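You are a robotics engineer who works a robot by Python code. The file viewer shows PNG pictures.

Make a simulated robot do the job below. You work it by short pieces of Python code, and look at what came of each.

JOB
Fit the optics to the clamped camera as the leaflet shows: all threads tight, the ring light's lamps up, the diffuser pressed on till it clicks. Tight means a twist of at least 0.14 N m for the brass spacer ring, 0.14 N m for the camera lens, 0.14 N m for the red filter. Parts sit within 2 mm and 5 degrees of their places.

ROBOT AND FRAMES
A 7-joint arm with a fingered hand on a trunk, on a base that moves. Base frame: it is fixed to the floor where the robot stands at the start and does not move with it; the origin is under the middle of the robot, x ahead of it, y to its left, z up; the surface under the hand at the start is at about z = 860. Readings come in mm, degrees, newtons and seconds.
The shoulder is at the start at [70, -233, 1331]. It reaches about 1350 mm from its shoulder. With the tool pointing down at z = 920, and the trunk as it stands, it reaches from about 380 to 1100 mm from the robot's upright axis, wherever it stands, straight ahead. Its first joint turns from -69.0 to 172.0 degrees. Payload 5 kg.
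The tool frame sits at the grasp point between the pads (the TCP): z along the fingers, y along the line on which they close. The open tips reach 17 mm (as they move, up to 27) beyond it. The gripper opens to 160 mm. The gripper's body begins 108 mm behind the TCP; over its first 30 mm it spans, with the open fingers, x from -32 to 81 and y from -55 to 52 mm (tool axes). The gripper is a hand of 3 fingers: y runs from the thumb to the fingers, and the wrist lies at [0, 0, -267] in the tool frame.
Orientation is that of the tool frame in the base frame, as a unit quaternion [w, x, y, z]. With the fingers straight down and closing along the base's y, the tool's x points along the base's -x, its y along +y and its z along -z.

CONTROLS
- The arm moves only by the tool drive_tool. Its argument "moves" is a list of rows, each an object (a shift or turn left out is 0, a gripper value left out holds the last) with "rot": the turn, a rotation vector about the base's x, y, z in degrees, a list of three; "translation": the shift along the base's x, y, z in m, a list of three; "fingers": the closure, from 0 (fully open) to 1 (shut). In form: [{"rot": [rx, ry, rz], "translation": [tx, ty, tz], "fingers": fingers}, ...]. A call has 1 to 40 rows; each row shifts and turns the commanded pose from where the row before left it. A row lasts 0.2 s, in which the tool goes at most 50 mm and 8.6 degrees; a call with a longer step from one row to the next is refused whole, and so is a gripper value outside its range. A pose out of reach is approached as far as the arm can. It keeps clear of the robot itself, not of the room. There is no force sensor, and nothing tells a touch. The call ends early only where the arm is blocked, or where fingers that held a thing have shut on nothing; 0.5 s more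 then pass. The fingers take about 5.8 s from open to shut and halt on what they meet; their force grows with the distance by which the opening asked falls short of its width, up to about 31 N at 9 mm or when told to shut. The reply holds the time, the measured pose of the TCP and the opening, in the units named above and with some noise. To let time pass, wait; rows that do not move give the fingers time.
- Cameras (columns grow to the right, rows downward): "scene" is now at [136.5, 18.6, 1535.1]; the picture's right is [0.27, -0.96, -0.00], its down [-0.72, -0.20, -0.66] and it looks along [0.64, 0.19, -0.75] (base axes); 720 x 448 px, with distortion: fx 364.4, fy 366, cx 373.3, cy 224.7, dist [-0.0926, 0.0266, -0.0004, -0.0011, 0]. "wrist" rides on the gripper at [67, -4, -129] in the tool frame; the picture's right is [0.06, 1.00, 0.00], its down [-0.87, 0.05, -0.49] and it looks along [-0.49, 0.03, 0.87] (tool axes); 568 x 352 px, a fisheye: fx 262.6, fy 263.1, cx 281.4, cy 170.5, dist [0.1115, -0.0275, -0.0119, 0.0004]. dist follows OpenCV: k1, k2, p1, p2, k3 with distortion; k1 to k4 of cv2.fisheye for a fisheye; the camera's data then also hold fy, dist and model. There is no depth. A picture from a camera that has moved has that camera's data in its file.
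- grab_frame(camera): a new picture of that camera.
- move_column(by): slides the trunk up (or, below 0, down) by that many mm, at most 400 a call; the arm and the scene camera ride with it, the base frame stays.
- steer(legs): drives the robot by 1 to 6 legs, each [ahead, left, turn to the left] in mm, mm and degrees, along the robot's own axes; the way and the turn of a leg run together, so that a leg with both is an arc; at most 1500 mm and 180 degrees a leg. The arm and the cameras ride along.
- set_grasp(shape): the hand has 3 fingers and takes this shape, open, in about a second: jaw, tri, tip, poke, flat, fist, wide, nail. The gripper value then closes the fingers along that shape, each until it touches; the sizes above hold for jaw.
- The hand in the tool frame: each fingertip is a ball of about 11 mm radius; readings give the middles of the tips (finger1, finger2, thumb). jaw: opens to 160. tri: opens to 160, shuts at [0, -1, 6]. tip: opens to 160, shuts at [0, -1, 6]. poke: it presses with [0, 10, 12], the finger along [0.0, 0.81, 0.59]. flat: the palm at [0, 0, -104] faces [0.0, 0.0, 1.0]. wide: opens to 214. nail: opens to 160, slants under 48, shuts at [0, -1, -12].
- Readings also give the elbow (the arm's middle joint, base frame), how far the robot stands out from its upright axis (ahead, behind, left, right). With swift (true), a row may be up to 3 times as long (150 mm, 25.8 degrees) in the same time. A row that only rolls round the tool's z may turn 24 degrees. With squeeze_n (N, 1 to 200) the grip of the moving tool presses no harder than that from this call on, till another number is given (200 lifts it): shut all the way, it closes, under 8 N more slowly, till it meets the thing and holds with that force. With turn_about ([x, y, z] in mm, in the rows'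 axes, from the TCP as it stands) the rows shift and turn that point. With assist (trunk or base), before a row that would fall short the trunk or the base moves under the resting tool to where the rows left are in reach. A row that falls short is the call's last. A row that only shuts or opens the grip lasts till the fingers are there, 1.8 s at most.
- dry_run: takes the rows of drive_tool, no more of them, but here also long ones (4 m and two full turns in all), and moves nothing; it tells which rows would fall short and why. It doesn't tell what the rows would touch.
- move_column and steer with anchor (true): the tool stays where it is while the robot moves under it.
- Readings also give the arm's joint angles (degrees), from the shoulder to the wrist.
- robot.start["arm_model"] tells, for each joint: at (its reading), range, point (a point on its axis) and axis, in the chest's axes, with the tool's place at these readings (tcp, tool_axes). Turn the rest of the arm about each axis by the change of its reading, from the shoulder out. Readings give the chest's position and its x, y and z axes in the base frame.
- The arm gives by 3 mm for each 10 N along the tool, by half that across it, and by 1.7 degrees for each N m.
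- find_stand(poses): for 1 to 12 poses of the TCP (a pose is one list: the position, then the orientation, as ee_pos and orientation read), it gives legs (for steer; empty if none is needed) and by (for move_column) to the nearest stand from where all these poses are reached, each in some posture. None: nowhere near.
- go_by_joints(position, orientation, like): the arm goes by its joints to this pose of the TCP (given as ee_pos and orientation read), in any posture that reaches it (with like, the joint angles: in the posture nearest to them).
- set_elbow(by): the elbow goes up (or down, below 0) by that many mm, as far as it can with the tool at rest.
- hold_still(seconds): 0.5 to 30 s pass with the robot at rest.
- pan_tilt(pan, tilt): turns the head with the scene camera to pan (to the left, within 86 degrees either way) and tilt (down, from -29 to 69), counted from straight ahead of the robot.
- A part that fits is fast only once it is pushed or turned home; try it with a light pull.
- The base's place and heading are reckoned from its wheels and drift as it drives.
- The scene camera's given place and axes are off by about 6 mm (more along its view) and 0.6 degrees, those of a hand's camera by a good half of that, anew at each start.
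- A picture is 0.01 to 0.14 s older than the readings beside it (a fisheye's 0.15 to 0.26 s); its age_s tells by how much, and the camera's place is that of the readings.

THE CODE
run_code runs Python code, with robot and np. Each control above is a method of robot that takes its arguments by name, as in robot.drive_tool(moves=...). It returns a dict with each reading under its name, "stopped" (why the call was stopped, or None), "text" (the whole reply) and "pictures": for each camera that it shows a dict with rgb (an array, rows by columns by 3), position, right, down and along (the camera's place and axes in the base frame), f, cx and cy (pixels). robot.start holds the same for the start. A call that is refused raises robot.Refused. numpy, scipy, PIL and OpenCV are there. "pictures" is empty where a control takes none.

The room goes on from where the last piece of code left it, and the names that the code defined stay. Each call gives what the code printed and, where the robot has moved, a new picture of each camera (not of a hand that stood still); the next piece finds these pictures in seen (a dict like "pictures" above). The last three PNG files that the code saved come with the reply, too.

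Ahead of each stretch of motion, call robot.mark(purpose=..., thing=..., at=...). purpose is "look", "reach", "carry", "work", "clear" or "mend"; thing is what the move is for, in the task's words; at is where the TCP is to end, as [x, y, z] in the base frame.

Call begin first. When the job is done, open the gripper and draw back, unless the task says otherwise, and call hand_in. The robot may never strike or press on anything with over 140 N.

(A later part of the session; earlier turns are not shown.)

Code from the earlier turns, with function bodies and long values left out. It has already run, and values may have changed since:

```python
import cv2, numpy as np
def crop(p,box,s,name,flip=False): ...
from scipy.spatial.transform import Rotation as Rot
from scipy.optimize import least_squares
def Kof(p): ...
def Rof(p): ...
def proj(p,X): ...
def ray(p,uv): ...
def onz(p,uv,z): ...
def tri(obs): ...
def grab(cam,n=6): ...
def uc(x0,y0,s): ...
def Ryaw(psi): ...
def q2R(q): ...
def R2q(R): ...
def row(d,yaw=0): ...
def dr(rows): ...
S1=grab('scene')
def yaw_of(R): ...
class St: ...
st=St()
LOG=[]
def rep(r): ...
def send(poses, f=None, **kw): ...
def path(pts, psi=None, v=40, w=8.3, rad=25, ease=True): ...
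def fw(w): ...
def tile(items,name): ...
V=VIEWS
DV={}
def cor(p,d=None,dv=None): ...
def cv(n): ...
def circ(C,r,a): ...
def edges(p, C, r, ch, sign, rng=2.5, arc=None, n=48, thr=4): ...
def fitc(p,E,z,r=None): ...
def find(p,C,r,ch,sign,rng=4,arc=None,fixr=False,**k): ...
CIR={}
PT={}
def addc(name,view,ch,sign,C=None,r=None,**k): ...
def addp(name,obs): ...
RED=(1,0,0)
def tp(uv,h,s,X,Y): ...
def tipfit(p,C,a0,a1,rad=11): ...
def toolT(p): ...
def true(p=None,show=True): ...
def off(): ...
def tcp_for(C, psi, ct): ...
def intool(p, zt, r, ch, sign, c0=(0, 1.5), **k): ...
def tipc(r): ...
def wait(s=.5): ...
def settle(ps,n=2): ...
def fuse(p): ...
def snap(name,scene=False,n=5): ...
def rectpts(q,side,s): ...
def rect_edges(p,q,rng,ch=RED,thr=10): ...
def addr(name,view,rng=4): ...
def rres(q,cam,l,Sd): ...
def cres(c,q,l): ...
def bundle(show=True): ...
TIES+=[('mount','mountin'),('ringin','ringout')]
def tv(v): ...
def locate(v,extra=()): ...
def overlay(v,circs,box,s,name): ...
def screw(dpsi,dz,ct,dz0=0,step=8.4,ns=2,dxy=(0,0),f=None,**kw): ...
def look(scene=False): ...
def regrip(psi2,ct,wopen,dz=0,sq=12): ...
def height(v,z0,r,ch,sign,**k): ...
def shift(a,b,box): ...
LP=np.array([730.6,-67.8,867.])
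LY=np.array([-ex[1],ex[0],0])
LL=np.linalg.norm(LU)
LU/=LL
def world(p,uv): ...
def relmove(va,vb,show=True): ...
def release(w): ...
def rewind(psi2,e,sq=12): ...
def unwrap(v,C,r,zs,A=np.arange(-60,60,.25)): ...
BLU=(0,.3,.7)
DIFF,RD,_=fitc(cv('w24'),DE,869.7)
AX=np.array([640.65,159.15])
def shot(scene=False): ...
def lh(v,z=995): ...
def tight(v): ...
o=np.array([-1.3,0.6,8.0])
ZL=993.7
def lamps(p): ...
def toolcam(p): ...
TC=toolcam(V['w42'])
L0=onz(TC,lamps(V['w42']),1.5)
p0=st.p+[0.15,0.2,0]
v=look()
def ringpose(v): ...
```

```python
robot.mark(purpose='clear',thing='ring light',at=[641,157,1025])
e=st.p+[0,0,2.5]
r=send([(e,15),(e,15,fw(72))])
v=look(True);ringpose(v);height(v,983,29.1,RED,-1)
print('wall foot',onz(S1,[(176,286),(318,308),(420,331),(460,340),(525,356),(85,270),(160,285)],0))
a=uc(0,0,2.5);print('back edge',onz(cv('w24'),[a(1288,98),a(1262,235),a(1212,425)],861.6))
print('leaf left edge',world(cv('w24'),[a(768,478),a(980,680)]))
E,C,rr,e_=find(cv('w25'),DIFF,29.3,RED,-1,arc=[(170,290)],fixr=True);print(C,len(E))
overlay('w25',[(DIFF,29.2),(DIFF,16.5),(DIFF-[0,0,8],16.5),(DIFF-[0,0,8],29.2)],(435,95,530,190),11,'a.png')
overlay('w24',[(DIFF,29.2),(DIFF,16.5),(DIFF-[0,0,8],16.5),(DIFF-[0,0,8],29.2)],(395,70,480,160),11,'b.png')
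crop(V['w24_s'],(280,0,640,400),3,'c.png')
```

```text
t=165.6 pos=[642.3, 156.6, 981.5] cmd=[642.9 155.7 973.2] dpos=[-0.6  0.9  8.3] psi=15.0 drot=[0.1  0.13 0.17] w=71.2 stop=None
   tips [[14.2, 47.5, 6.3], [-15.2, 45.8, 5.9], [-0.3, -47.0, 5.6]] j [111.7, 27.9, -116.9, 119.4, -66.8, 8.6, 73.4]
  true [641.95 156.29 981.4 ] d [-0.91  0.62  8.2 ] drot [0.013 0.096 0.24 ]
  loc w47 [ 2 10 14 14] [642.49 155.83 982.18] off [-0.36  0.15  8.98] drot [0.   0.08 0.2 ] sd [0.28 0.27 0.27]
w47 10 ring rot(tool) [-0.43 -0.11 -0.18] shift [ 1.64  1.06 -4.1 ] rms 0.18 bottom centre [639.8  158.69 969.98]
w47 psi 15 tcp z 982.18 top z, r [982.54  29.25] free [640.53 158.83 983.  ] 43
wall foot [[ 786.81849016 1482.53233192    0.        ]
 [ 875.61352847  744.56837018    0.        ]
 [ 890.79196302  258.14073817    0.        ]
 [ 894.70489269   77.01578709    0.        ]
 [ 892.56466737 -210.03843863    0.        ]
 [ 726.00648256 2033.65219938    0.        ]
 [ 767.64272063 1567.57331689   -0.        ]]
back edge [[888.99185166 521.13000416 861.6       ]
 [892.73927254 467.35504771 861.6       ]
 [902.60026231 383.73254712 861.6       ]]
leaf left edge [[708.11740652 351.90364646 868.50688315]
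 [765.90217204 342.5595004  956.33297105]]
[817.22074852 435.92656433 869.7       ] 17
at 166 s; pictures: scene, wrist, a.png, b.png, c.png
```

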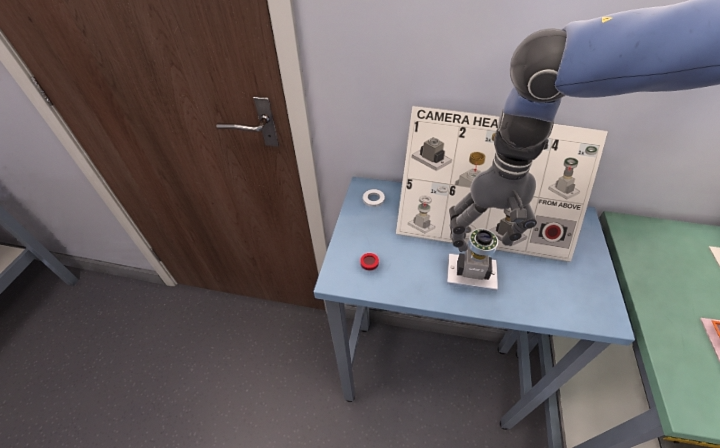

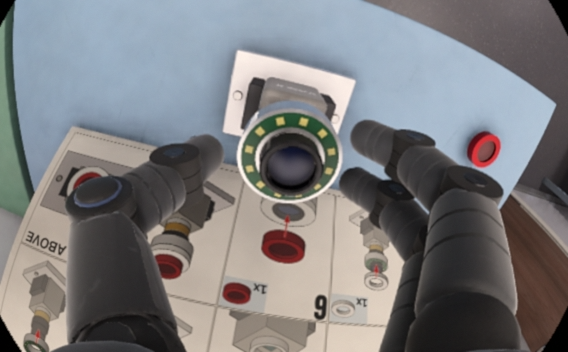

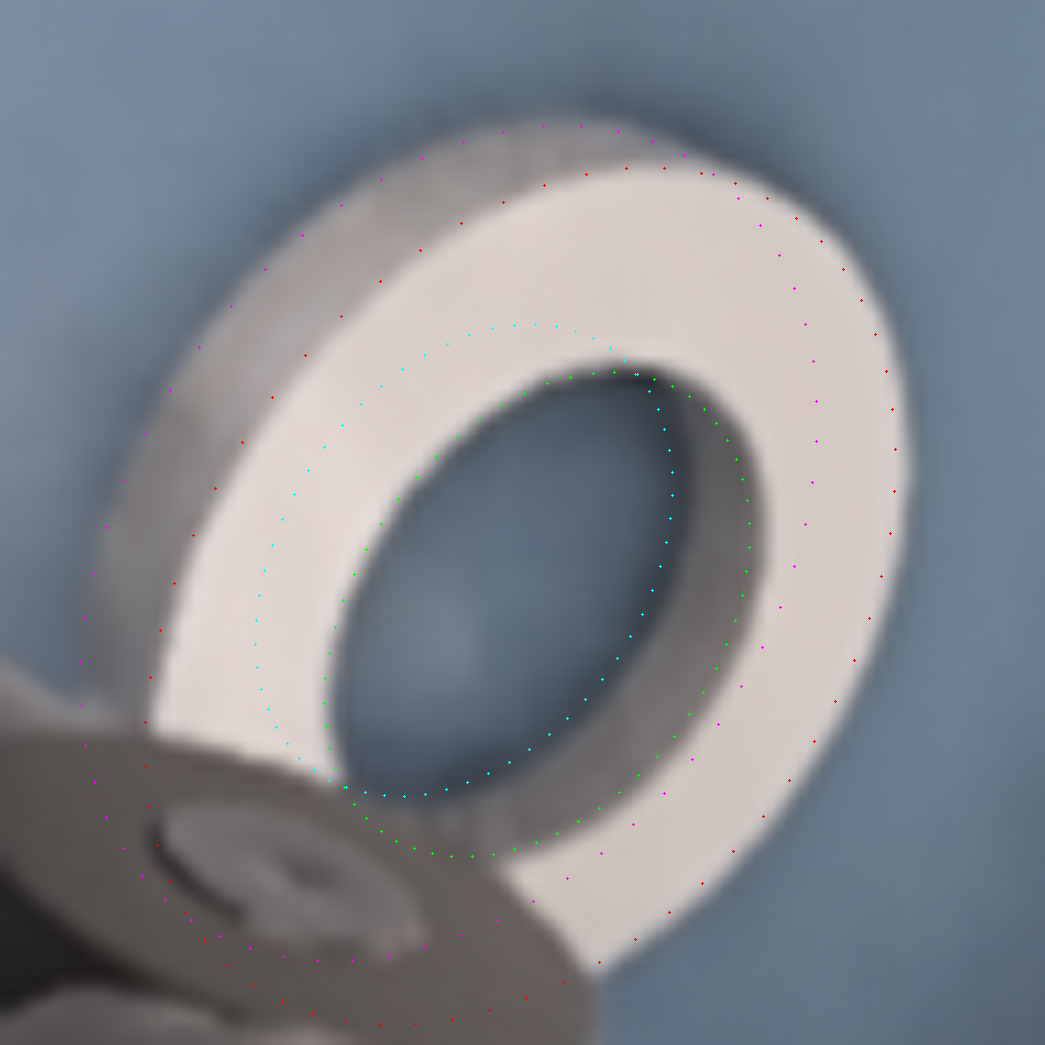

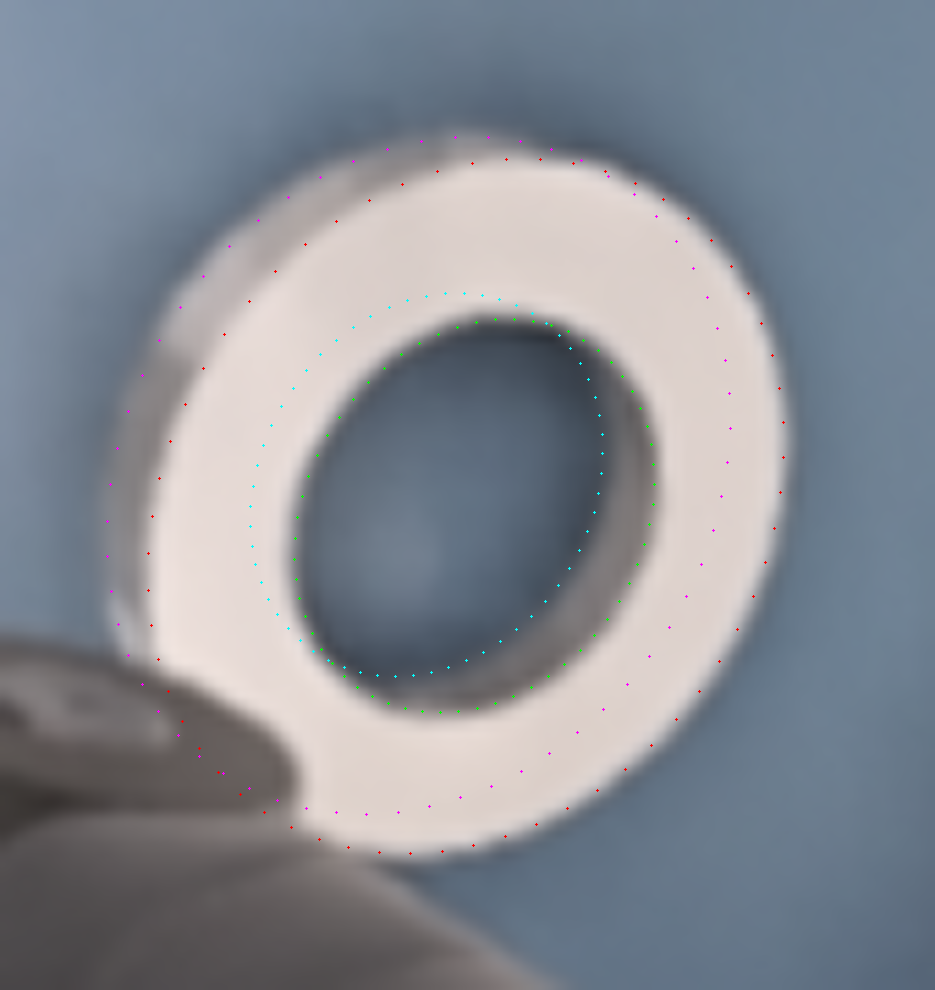

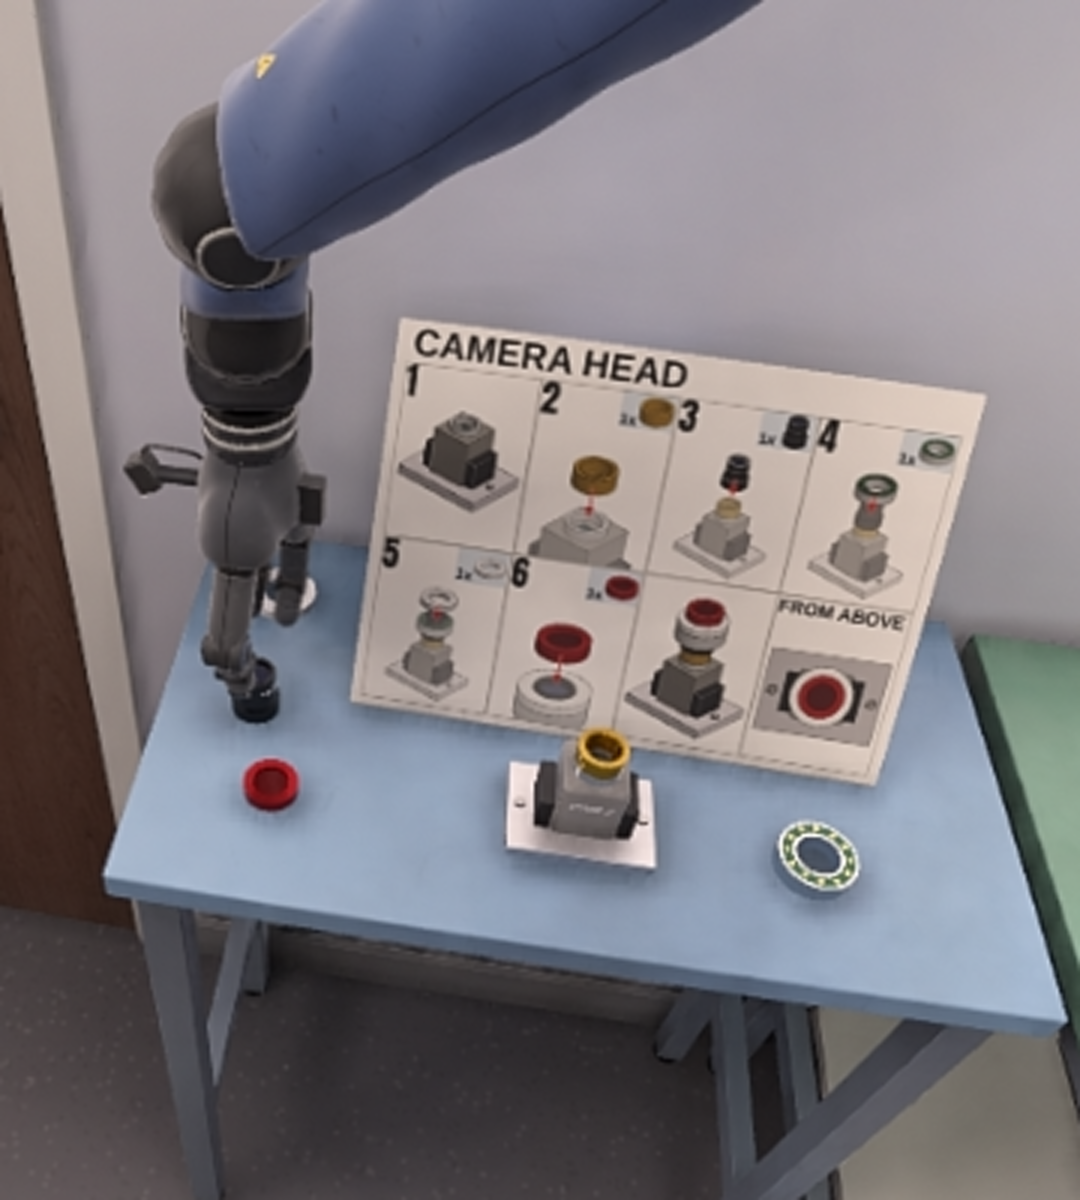

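```python
tile([(V['w24'],(345,14),20,16),(V['w25'],(347,12),20,16)],'a.png')
crop(V['w41'],(0,100,568,352),3,'b.png')
crop(V['w41'],(0,100,568,352),3,'b.png')
crop(V['w47_s'],(420,110,570,270),7,'c.png')
def onx(uv,x):
    v=ray(TC,uv);o=TC['position'];return (o+v*((x-o[0])/v[:,0:1])).round(1)
print(onx([(474,178),(501,184),(447,170)],26),onx([(412,138),(436,143)],25),onx([(97,196),(63,205),(128,190)],13),onx([(170,155)],12))
for u in (338,340,343,346,348): print(u,onz(cv('w24'),(u,6),0).round(0),onz(cv('w24'),(u,6),80).round(0))
```

```text
[[ 26.   70.9 -55. ]
 [ 26.   82.9 -58.5]
 [ 26.   60.9 -49.9]] [[ 25.   61.6 -16.2]
 [ 25.   73.5 -19.8]] [[ 13.  -69.2 -60.5]
 [ 13.  -80.2 -67.9]
 [ 13.  -58.6 -55.1]] [[ 12.  -53.8 -23.5]]
338 [[876. 603.   0.]] [[861. 595.  80.]]
340 [[884. 604.   0.]] [[868. 595.  80.]]
343 [[895. 605.   0.]] [[879. 597.  80.]]
346 [[907. 607.   0.]] [[890. 598.  80.]]
348 [[914. 608.   0.]] [[897. 599.  80.]]
at 166 s; pictures: a.png, b.png, c.png
```

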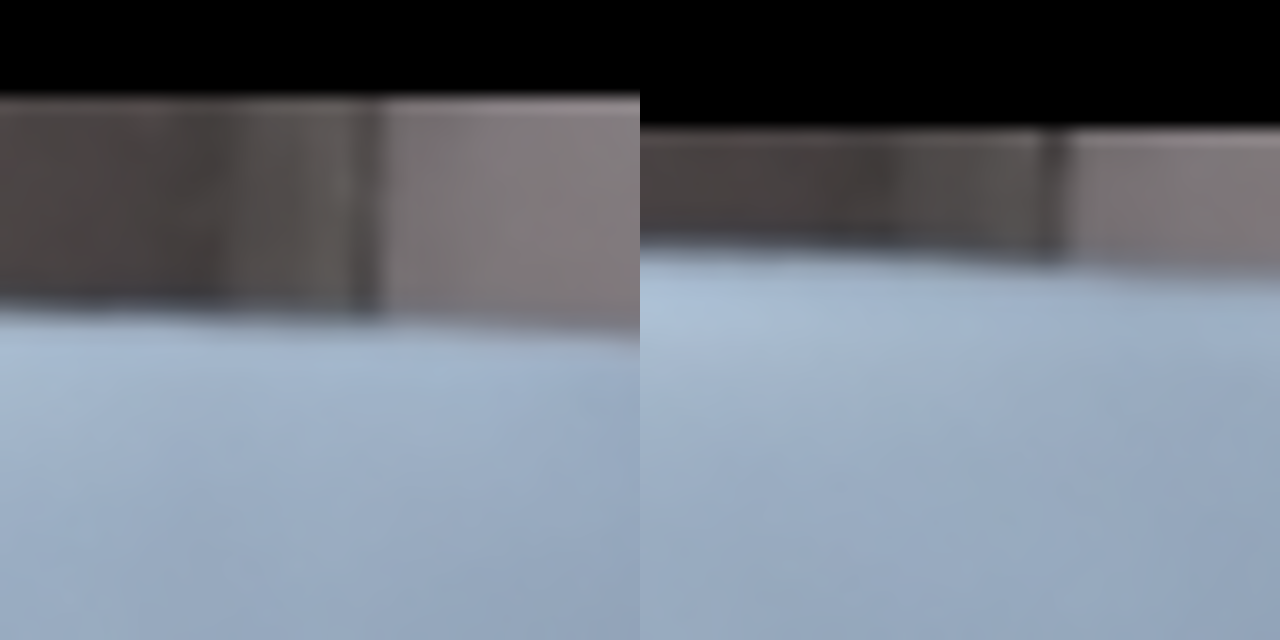

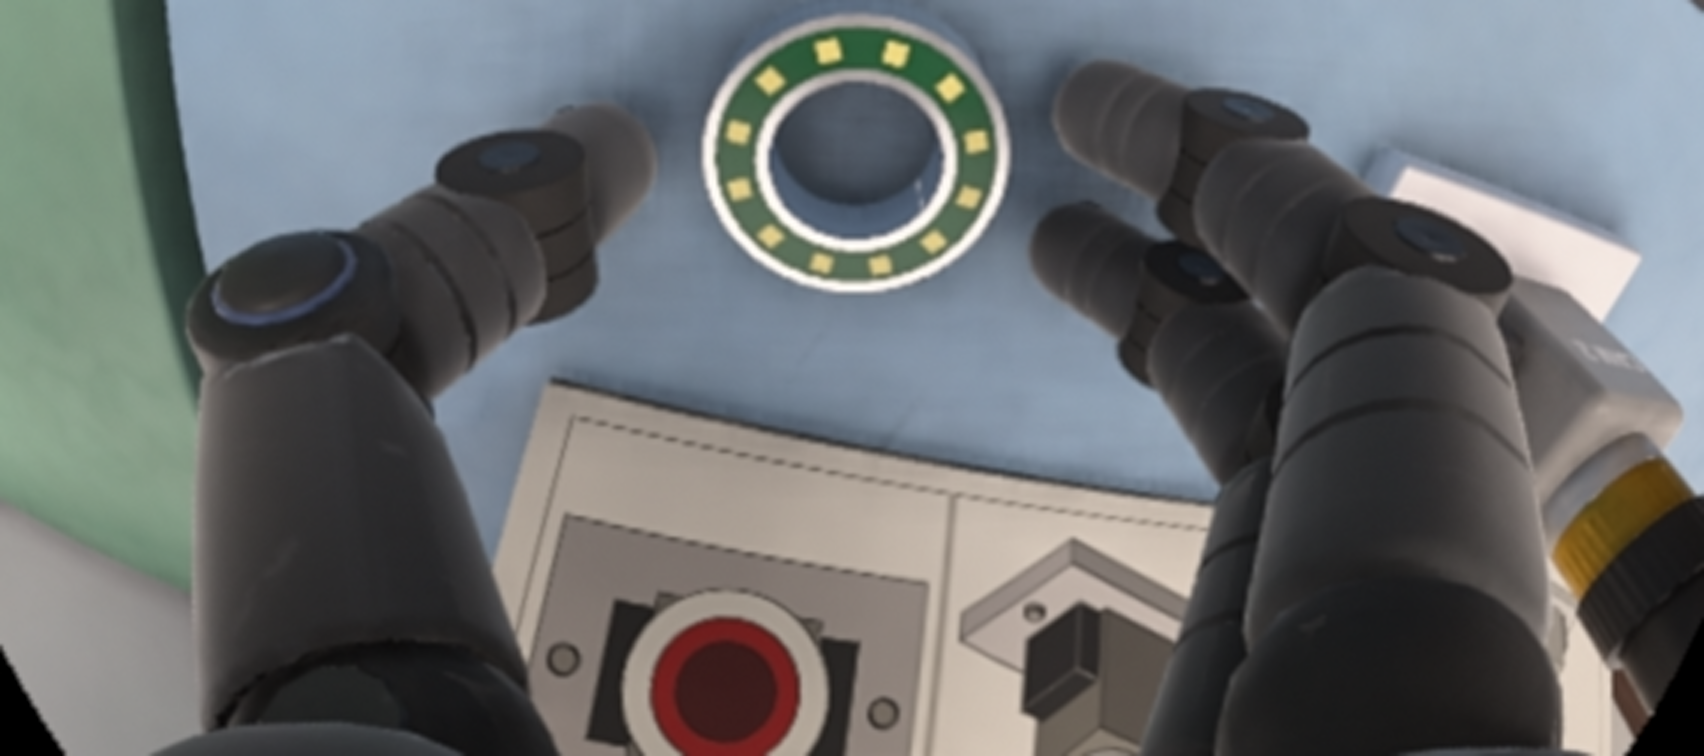

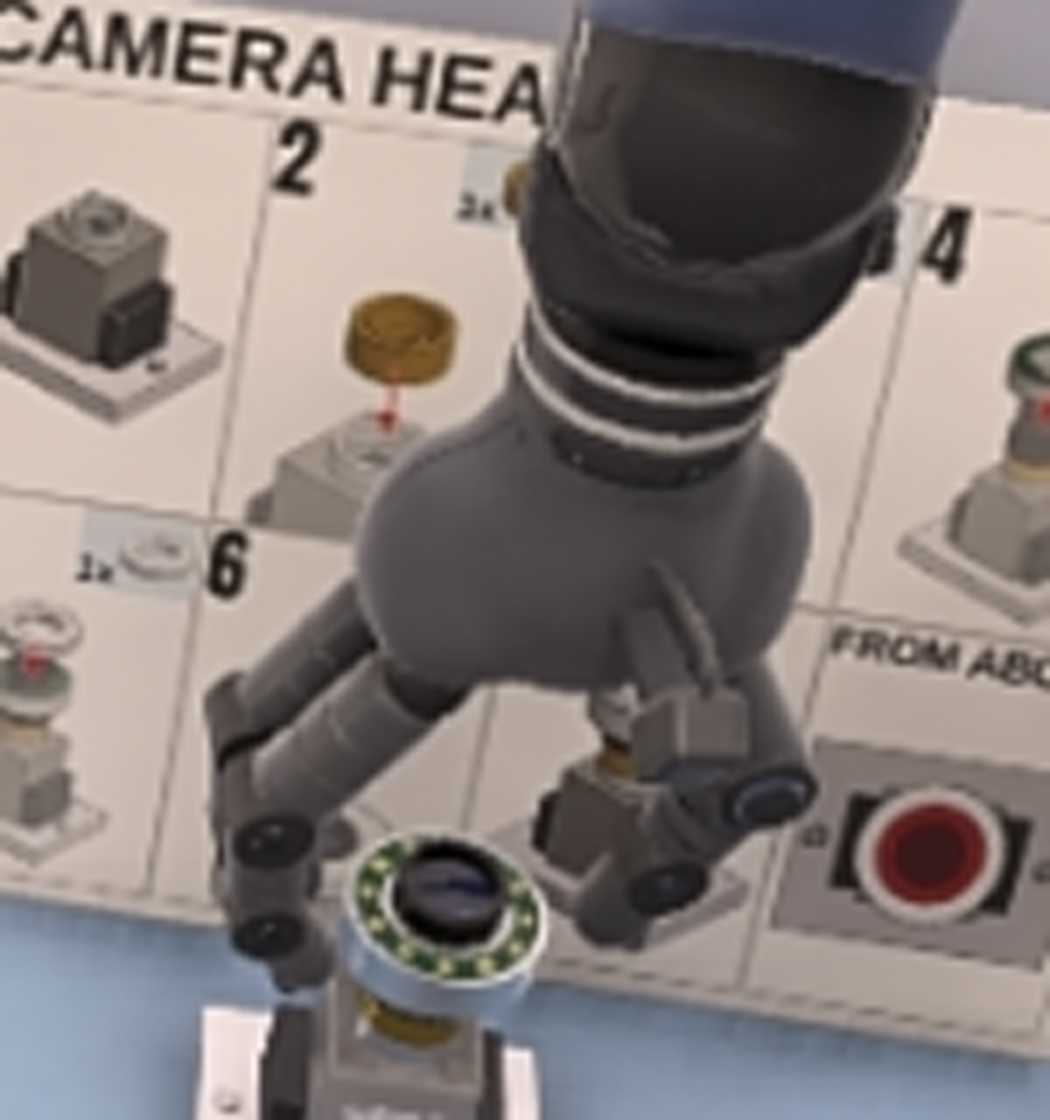

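```python
HP=[((sx*15,47,6),10) for sx in(1,-1)]+[((sx*17,y,z),12.5) for sx in(1,-1) for y,z in((61,-16),(66,-35),(71,-55),(55,-85))]+[((0,-49,5),11),((0,-54,-23),14),((0,-69,-60),15)]+[((0,y,-135),35) for y in(-22,22)]+[((78,-4,-140),22)]+[((0,0,z),r_) for z,r_ in((-190,35),(-240,50),(-290,55),(-350,65))]
def clear(ps):
    out=[]
    for q in ps:
        X=q[0]+o+Ryaw(q[1]).apply([h_[0] for h_ in HP]);rr=np.array([h_[1] for h_ in HP]);D=X-LP
        Q=LP+np.outer(np.clip(D@LY,0,421),LY)+np.outer(np.clip(D@LU,0,LL),LU)
        out.append(((np.linalg.norm(X-Q,axis=1)-rr).min(),((906-.088*(X[:,1]-436)-X[:,0])-rr).min()))
    return np.array(out).min(0).round(1)
ZR=982.6;DIFF=np.array([816.6,435.9,869.7]);ctd=np.array([0.2,2.2,0]);o=np.array([-0.8,0.8,8.8])
h=np.r_[tcp_for(DIFF,-45,ctd),900]-o
ps=path([st.p+[0,0,65],(690,425,1025),h+[-8,2,50],h],psi=-45,v=38,rad=40);print(len(ps),clear(ps))
rows=[];pp,sp=st.p,st.psi
for q in ps+[(h-[0,0,25],-45)]: rows.append(row(q[0]-pp,q[1]-sp));pp,sp=q
rr=dr(rows)
if clear(ps).min()>7 and 'every row' in rr['text']:
    robot.mark(purpose='reach',thing='diffuser',at=[815,434,878])
    r=send(settle(ps),f=fw(69))
    v=shot(True);t,R=tv(v)
    print(find(cv(v),DIFF,29.2,RED,-1)[1:],find(cv(v),DIFF,16.5,RED,1)[1:])
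    overlay(v,[(DIFF,29.2),(DIFF,16.5),(DIFF-[0,0,8],16.5),(DIFF-[0,0,8],29.2)],(190,60,390,220),7,'a.png')
```

```text
15 [14.5 12.9]
every row is in reach
t=169.1 pos=[814.8, 432.9, 901.3] cmd=[816.  433.4 891.2] dpos=[-1.2 -0.5 10.1] psi=-45.0 drot=[-0.26 -0.02  0.33] w=69.0 stop=None
   tips [[15.3, 45.7, 6.3], [-15.0, 45.4, 5.9], [0.7, -46.4, 5.0]] j [100.2, -3.8, -116.4, 74.0, -66.8, 16.8, 123.4]
  true [814.05 432.63 901.88] d [-1.93 -0.77 10.68] drot [-0.386  0.157  0.312]
(array([816.2762419 , 435.60058146, 869.7       ]), np.float64(29.497370089247816), np.float64(0.06436713674960615)) (array([816.35465983, 435.53520494, 869.7       ]), np.float64(17.048289006030075), np.float64(0.06312773439922559))
at 169 s; pictures: scene, wrist, a.png
```

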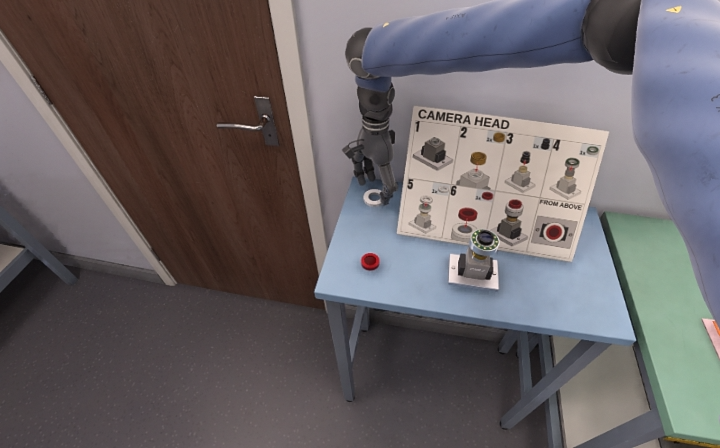

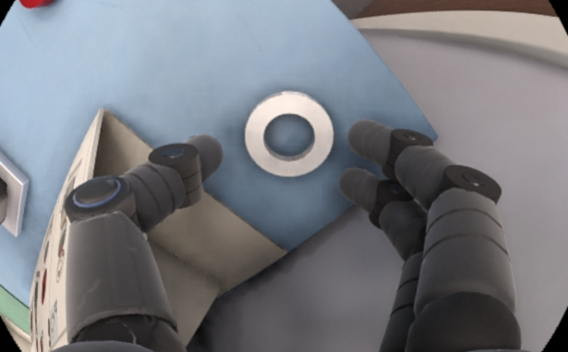

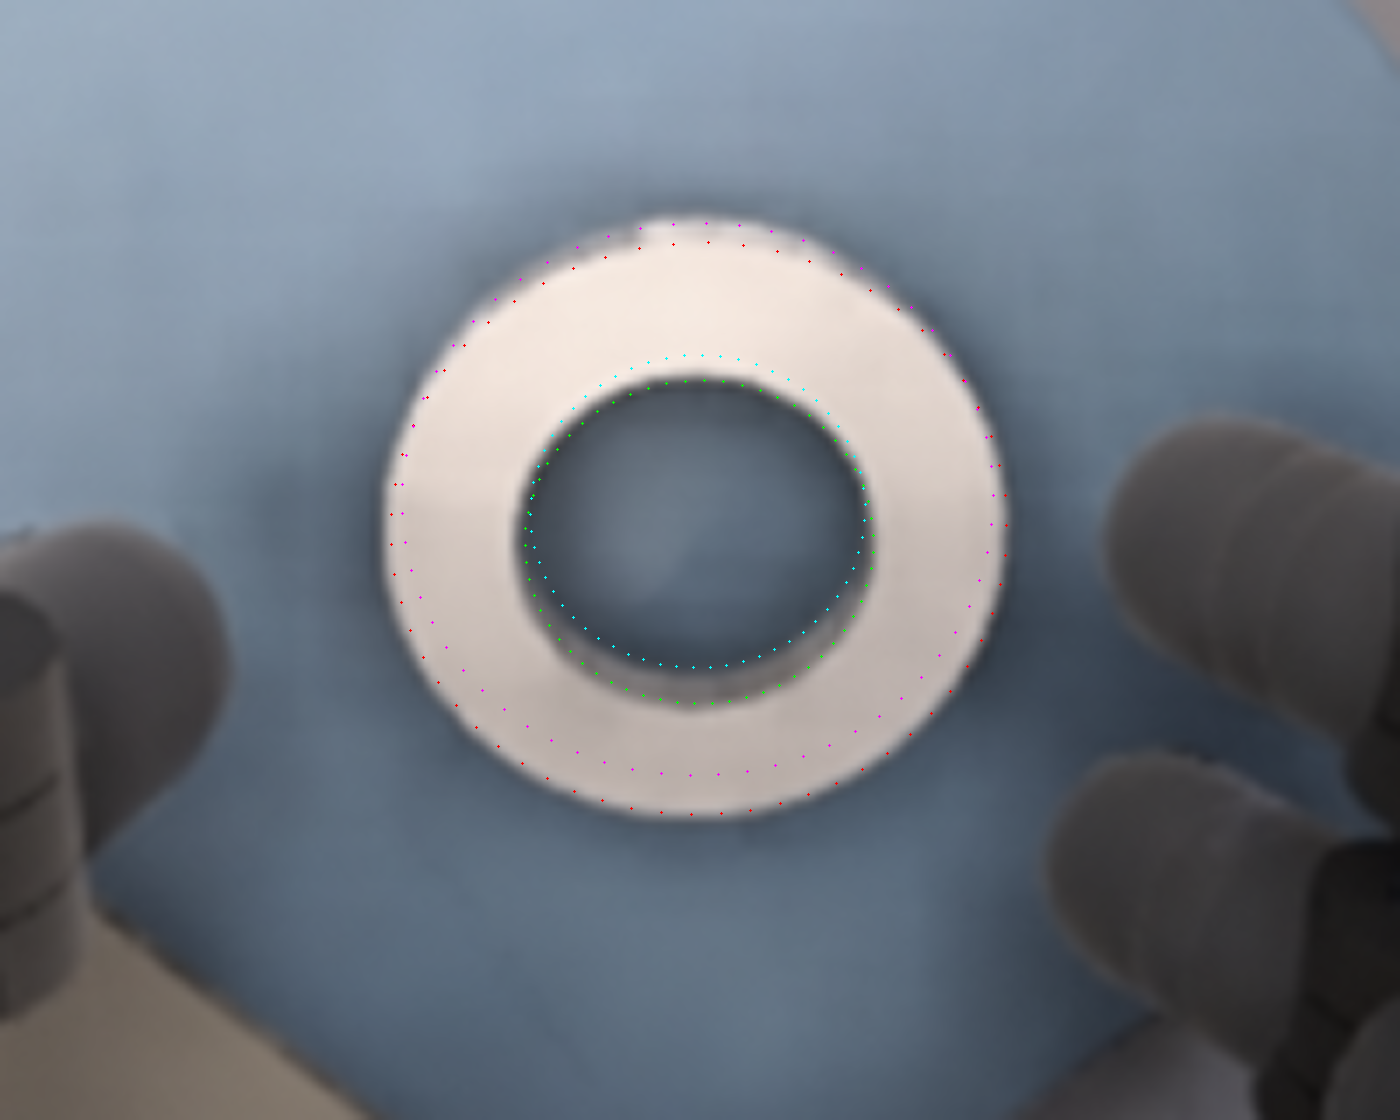

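```python
CIR['diff']=np.r_[DIFF,29.2];CIR['diffin']=np.r_[DIFF,16.8];TIES.append(('diff','diffin'))
addc('diff','w48',RED,-1,arc=[(60,300)]);addc('diffin','w48',RED,1)
addc('diff','w24',RED,-1);addc('diffin','w24',RED,1);addc('diffin','w25',RED,1,rng=2.5)
addc('lens','w25',BLU,1,arc=[(120,240)],fixr=True)
bundle(False);print(CIR['diff'].round(2),CIR['diffin'].round(2),CIR['lens'].round(2),PT['tab_nl'],DV['w48'].round(2))
t,R=tv('w48');print(t)
DIFF=CIR['diffin'][:3].copy()
g=np.r_[tcp_for(DIFF,-45,ctd),DIFF[2]+10.5];p0=st.p+(g-t)
r=send(settle(path([p0],v=8)),f=fw(66))
v=shot()
for z in (8,9,10,11): intool(V[v],z,29.1,RED,-1,arc=[(50,310)]);intool(V[v],z,16.8,RED,1)
crop(V[v],(190,70,390,230),7,'a.png')
```

```text
diff w48 33 [816.31 435.58 869.7 ] 29.46 0.06
diffin w48 48 [816.35 435.53 869.7 ] 17.05 0.07
diff w24 43 [816.32 435.77 869.7 ] 29.31 0.09
diffin w24 48 [816.28 435.78 869.7 ] 16.89 0.09
diffin w25 42 [817.16 435.88 869.7 ] 17.03 0.07
lens w25 17 [683.64 424.41 907.3 ] 16.45 0.06
[815.67 436.11 871.07  29.14] [815.68 436.1  871.08  16.84] [683.65 424.12 907.19  16.49] [504.27081878 487.67667812 862.00475674] [ 0.01  0.   -0.    0.02 -0.3   0.19]
[813.92570687 432.77468137 901.56169817]
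t=170.8 pos=[816.0, 437.4, 880.7] cmd=[816.3 435.  871.2] dpos=[-0.3  2.4  9.5] psi=-45.0 drot=[-0.15 -0.06  0.33] w=66.5 stop=None
   tips [[14.8, 43.1, 6.3], [-16.2, 43.1, 5.8], [0.5, -45.1, 5.0]] j [98.6, -4.5, -116.9, 72.5, -66.2, 15.9, 122.9]
  true [816.1  437.61 880.73] d [-0.22  2.58  9.52] drot [-0.257  0.047  0.375]
  in tool [0.7  0.23 8.  ] r 28.8 35 0.05
  in tool [0.5  0.23 8.  ] r 16.66 48 0.06
  in tool [0.23 0.27 9.  ] r 29.01 35 0.04
  in tool [0.02 0.27 9.  ] r 16.78 48 0.06
  in tool [-0.26  0.3  10.  ] r 29.21 35 0.01
  in tool [-0.46  0.31 10.  ] r 16.9 48 0.06
  in tool [-0.74  0.34 11.  ] r 29.43 35 0.05
  in tool [-0.94  0.34 11.  ] r 17.02 48 0.06
at 171 s; pictures: scene, wrist, a.png
```

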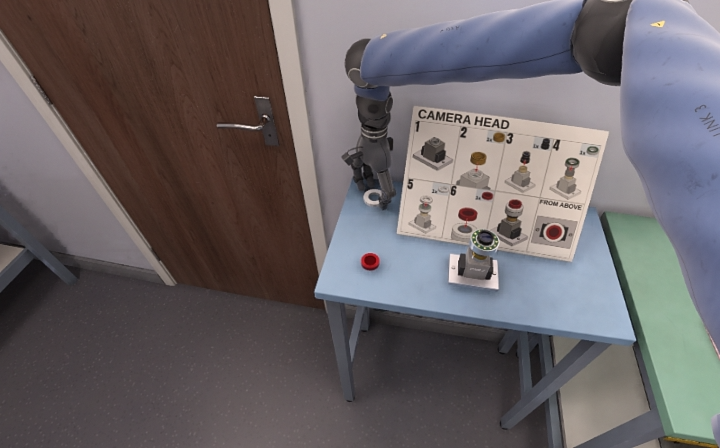

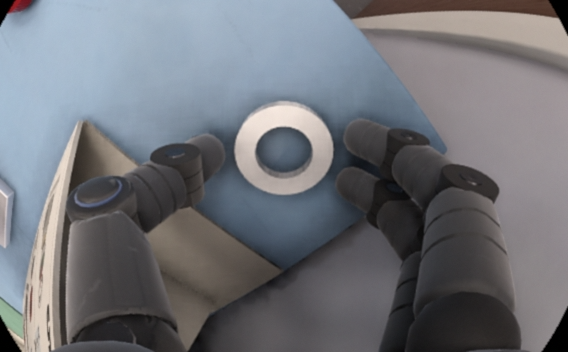

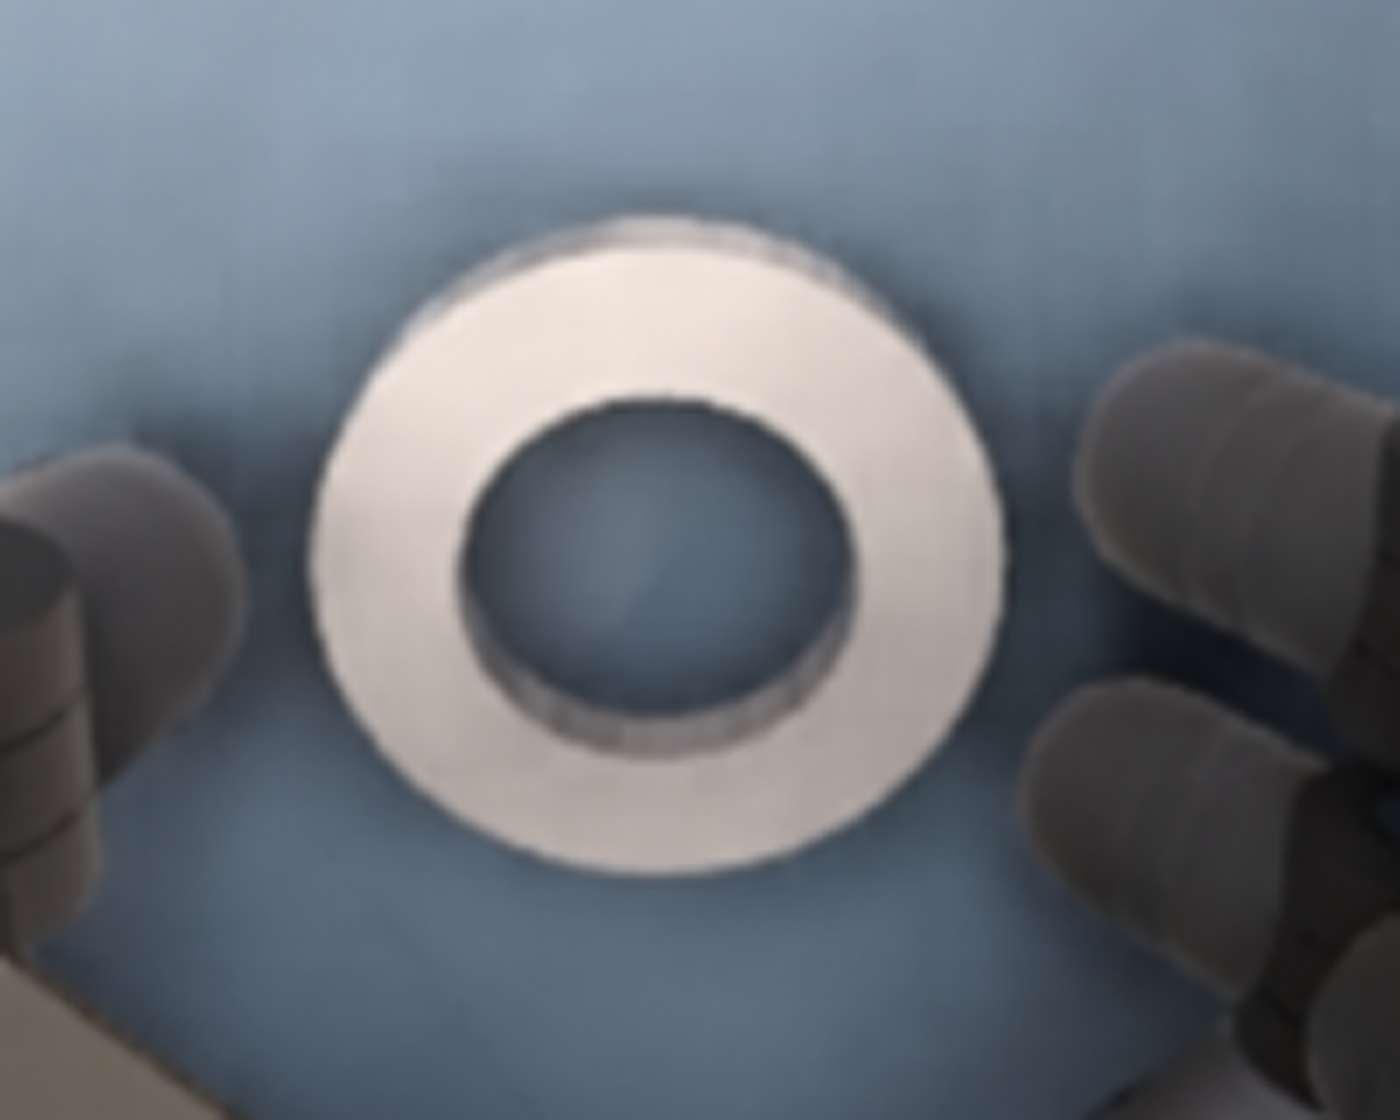

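```python
def depth(v,r0=29.1):
    import io,contextlib
    with contextlib.redirect_stdout(io.StringIO()):
        z=8
        for i in range(2):
            c,rr,_=intool(V[v],z,r0,RED,-1,arc=[(50,310)]);z=(z+129)*r0/rr-129
        c,rr,_=intool(V[v],z,r0,RED,-1,arc=[(50,310)]);ci,ri,_=intool(V[v],z,16.8,RED,1)
    print('  diffuser in tool',c.round(2),ci.round(2),round(ri,2),'chest',V[v]['read']['chest position']);return ci
depth(v)
e=st.p+Ryaw(-45).apply([-0.2,-1.8,0])
r=send(settle([(e-[0,0,0.8],-45),(e-[0,0,2.6],-45)]))
v=shot();depth(v);print([shift(V['w49'],V[v],b) for b in [(165,147,195,166),(392,129,420,142),(375,182,398,194)]])
crop(V[v],(190,70,390,230),7,'a.png')
```

```text
diffuser in tool [-0.    0.28  9.46] [-0.21  0.28  9.46] 16.84 chest [6.9, 239.0, 1331.3]
t=172.1 pos=[816.3, 434.0, 878.7] cmd=[815.2 433.6 868.6] dpos=[ 1.1  0.4 10.1] psi=-45.0 drot=[ 0.17 -0.19  0.44] w=65.8 stop=None
   tips [[15.4, 41.9, 4.9], [-16.2, 43.1, 5.8], [0.5, -45.1, 5.0]] j [98.8, -4.1, -117.5, 73.2, -65.1, 15.9, 123.3]
  true [815.6  433.78 879.  ] d [ 0.4   0.17 10.39] drot [ 0.061 -0.064  0.3  ]
  diffuser in tool [1.36 1.43 6.75] [1.22 1.42 6.75] 16.85 chest [6.5, 238.8, 1331.2]
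[array([-0.01, -0.  ,  0.99]), array([-0.77, -0.24,  0.98]), array([-0.31,  0.12,  0.97])]
at 172 s; pictures: scene, wrist, a.png
```

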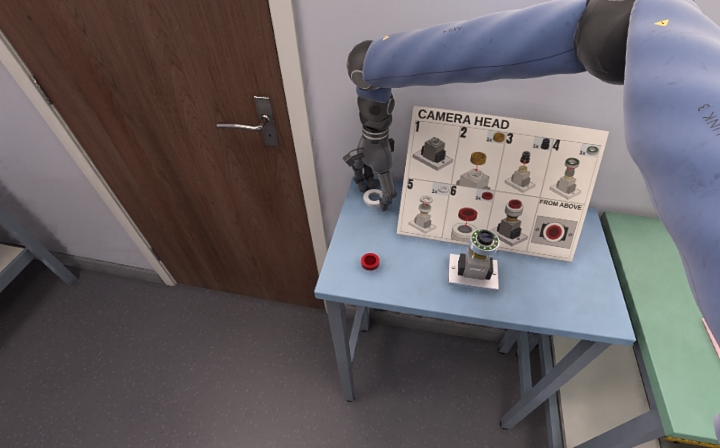

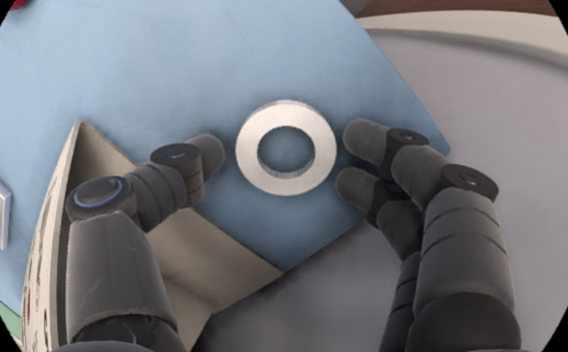

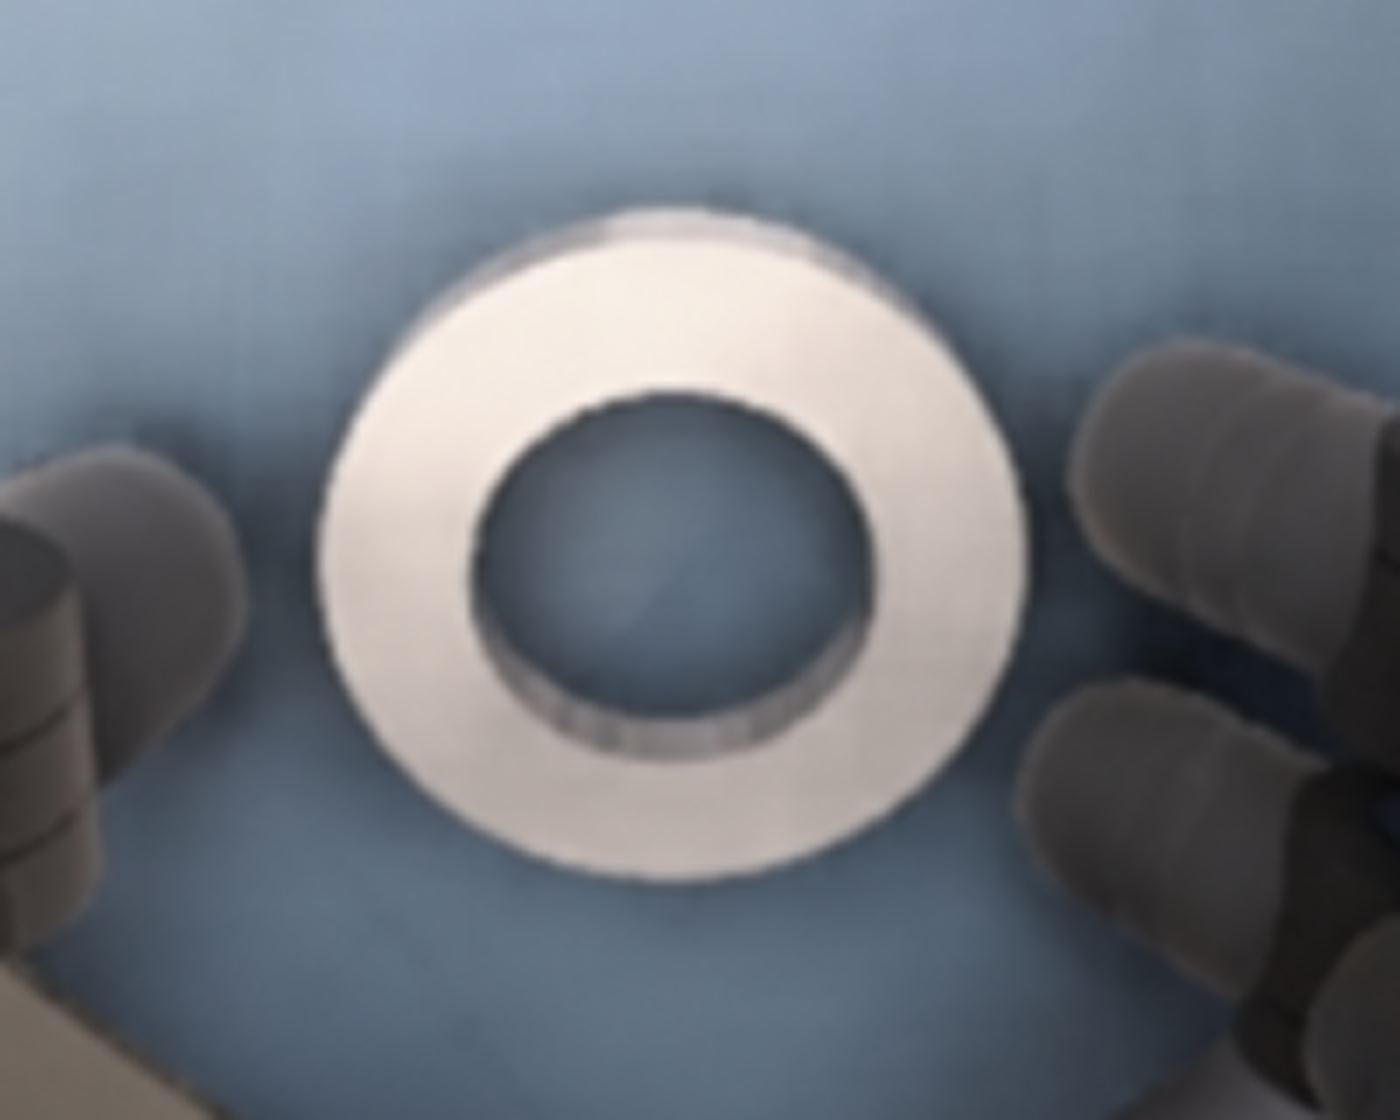

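```python
r=send([(st.p,-45,1.0),(st.p,-45),(st.p,-45)],squeeze_n=10)
v=shot();vg=v;depth(v);tipc(r)
crop(V[v],(190,70,390,230),7,'a.png')
if 42<r['gripper_width']<56:
    robot.mark(purpose='carry',thing='diffuser',at=[641,157,998])
    r=send(settle([(st.p+[0,0,z],-45) for z in (2,6,12)]))
    v=shot();depth(v);tipc(r)
    crop(V[v],(190,70,390,230),7,'b.png')
```

```text
t=173.8 pos=[816.4, 434.2, 878.7] cmd=[815.2 433.6 868.6] dpos=[ 1.2  0.6 10.1] psi=-45.0 drot=[0.   0.   0.33] w=49.2 stop=None
   tips [[14.9, 35.8, 6.0], [-14.6, 35.4, 6.6], [0.0, -34.8, 5.5]] j [98.9, -4.3, -117.5, 73.1, -65.2, 16.1, 123.3]
  true [815.87 434.66 878.89] d [ 0.68  1.04 10.28] drot [-0.11   0.007  0.451]
  diffuser in tool [1.15 1.72 7.28] [1.03 1.74 7.28] 16.89 chest [6.6, 238.9, 1331.2]
  tips centre [ 0.6   2.47 26.27]
t=174.9 pos=[816.8, 434.1, 889.8] cmd=[815.2 433.6 880.6] dpos=[1.6 0.5 9.2] psi=-45.0 drot=[-0.11  0.04  0.33] w=49.4 stop=None
   tips [[14.9, 35.8, 6.0], [-14.6, 35.4, 6.6], [0.0, -34.8, 5.5]] j [99.5, -4.1, -117.0, 73.4, -66.0, 16.5, 123.3]
  true [816.28 434.09 889.89] d [1.08 0.48 9.28] drot [-0.154  0.038  0.417]
  diffuser in tool [1.11 1.57 7.24] [1.11 1.51 7.24] 16.89 chest [6.9, 238.8, 1331.1]
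  tips centre [ 0.6   2.47 26.27]
at 175 s; pictures: scene, wrist, a.png, b.png
```

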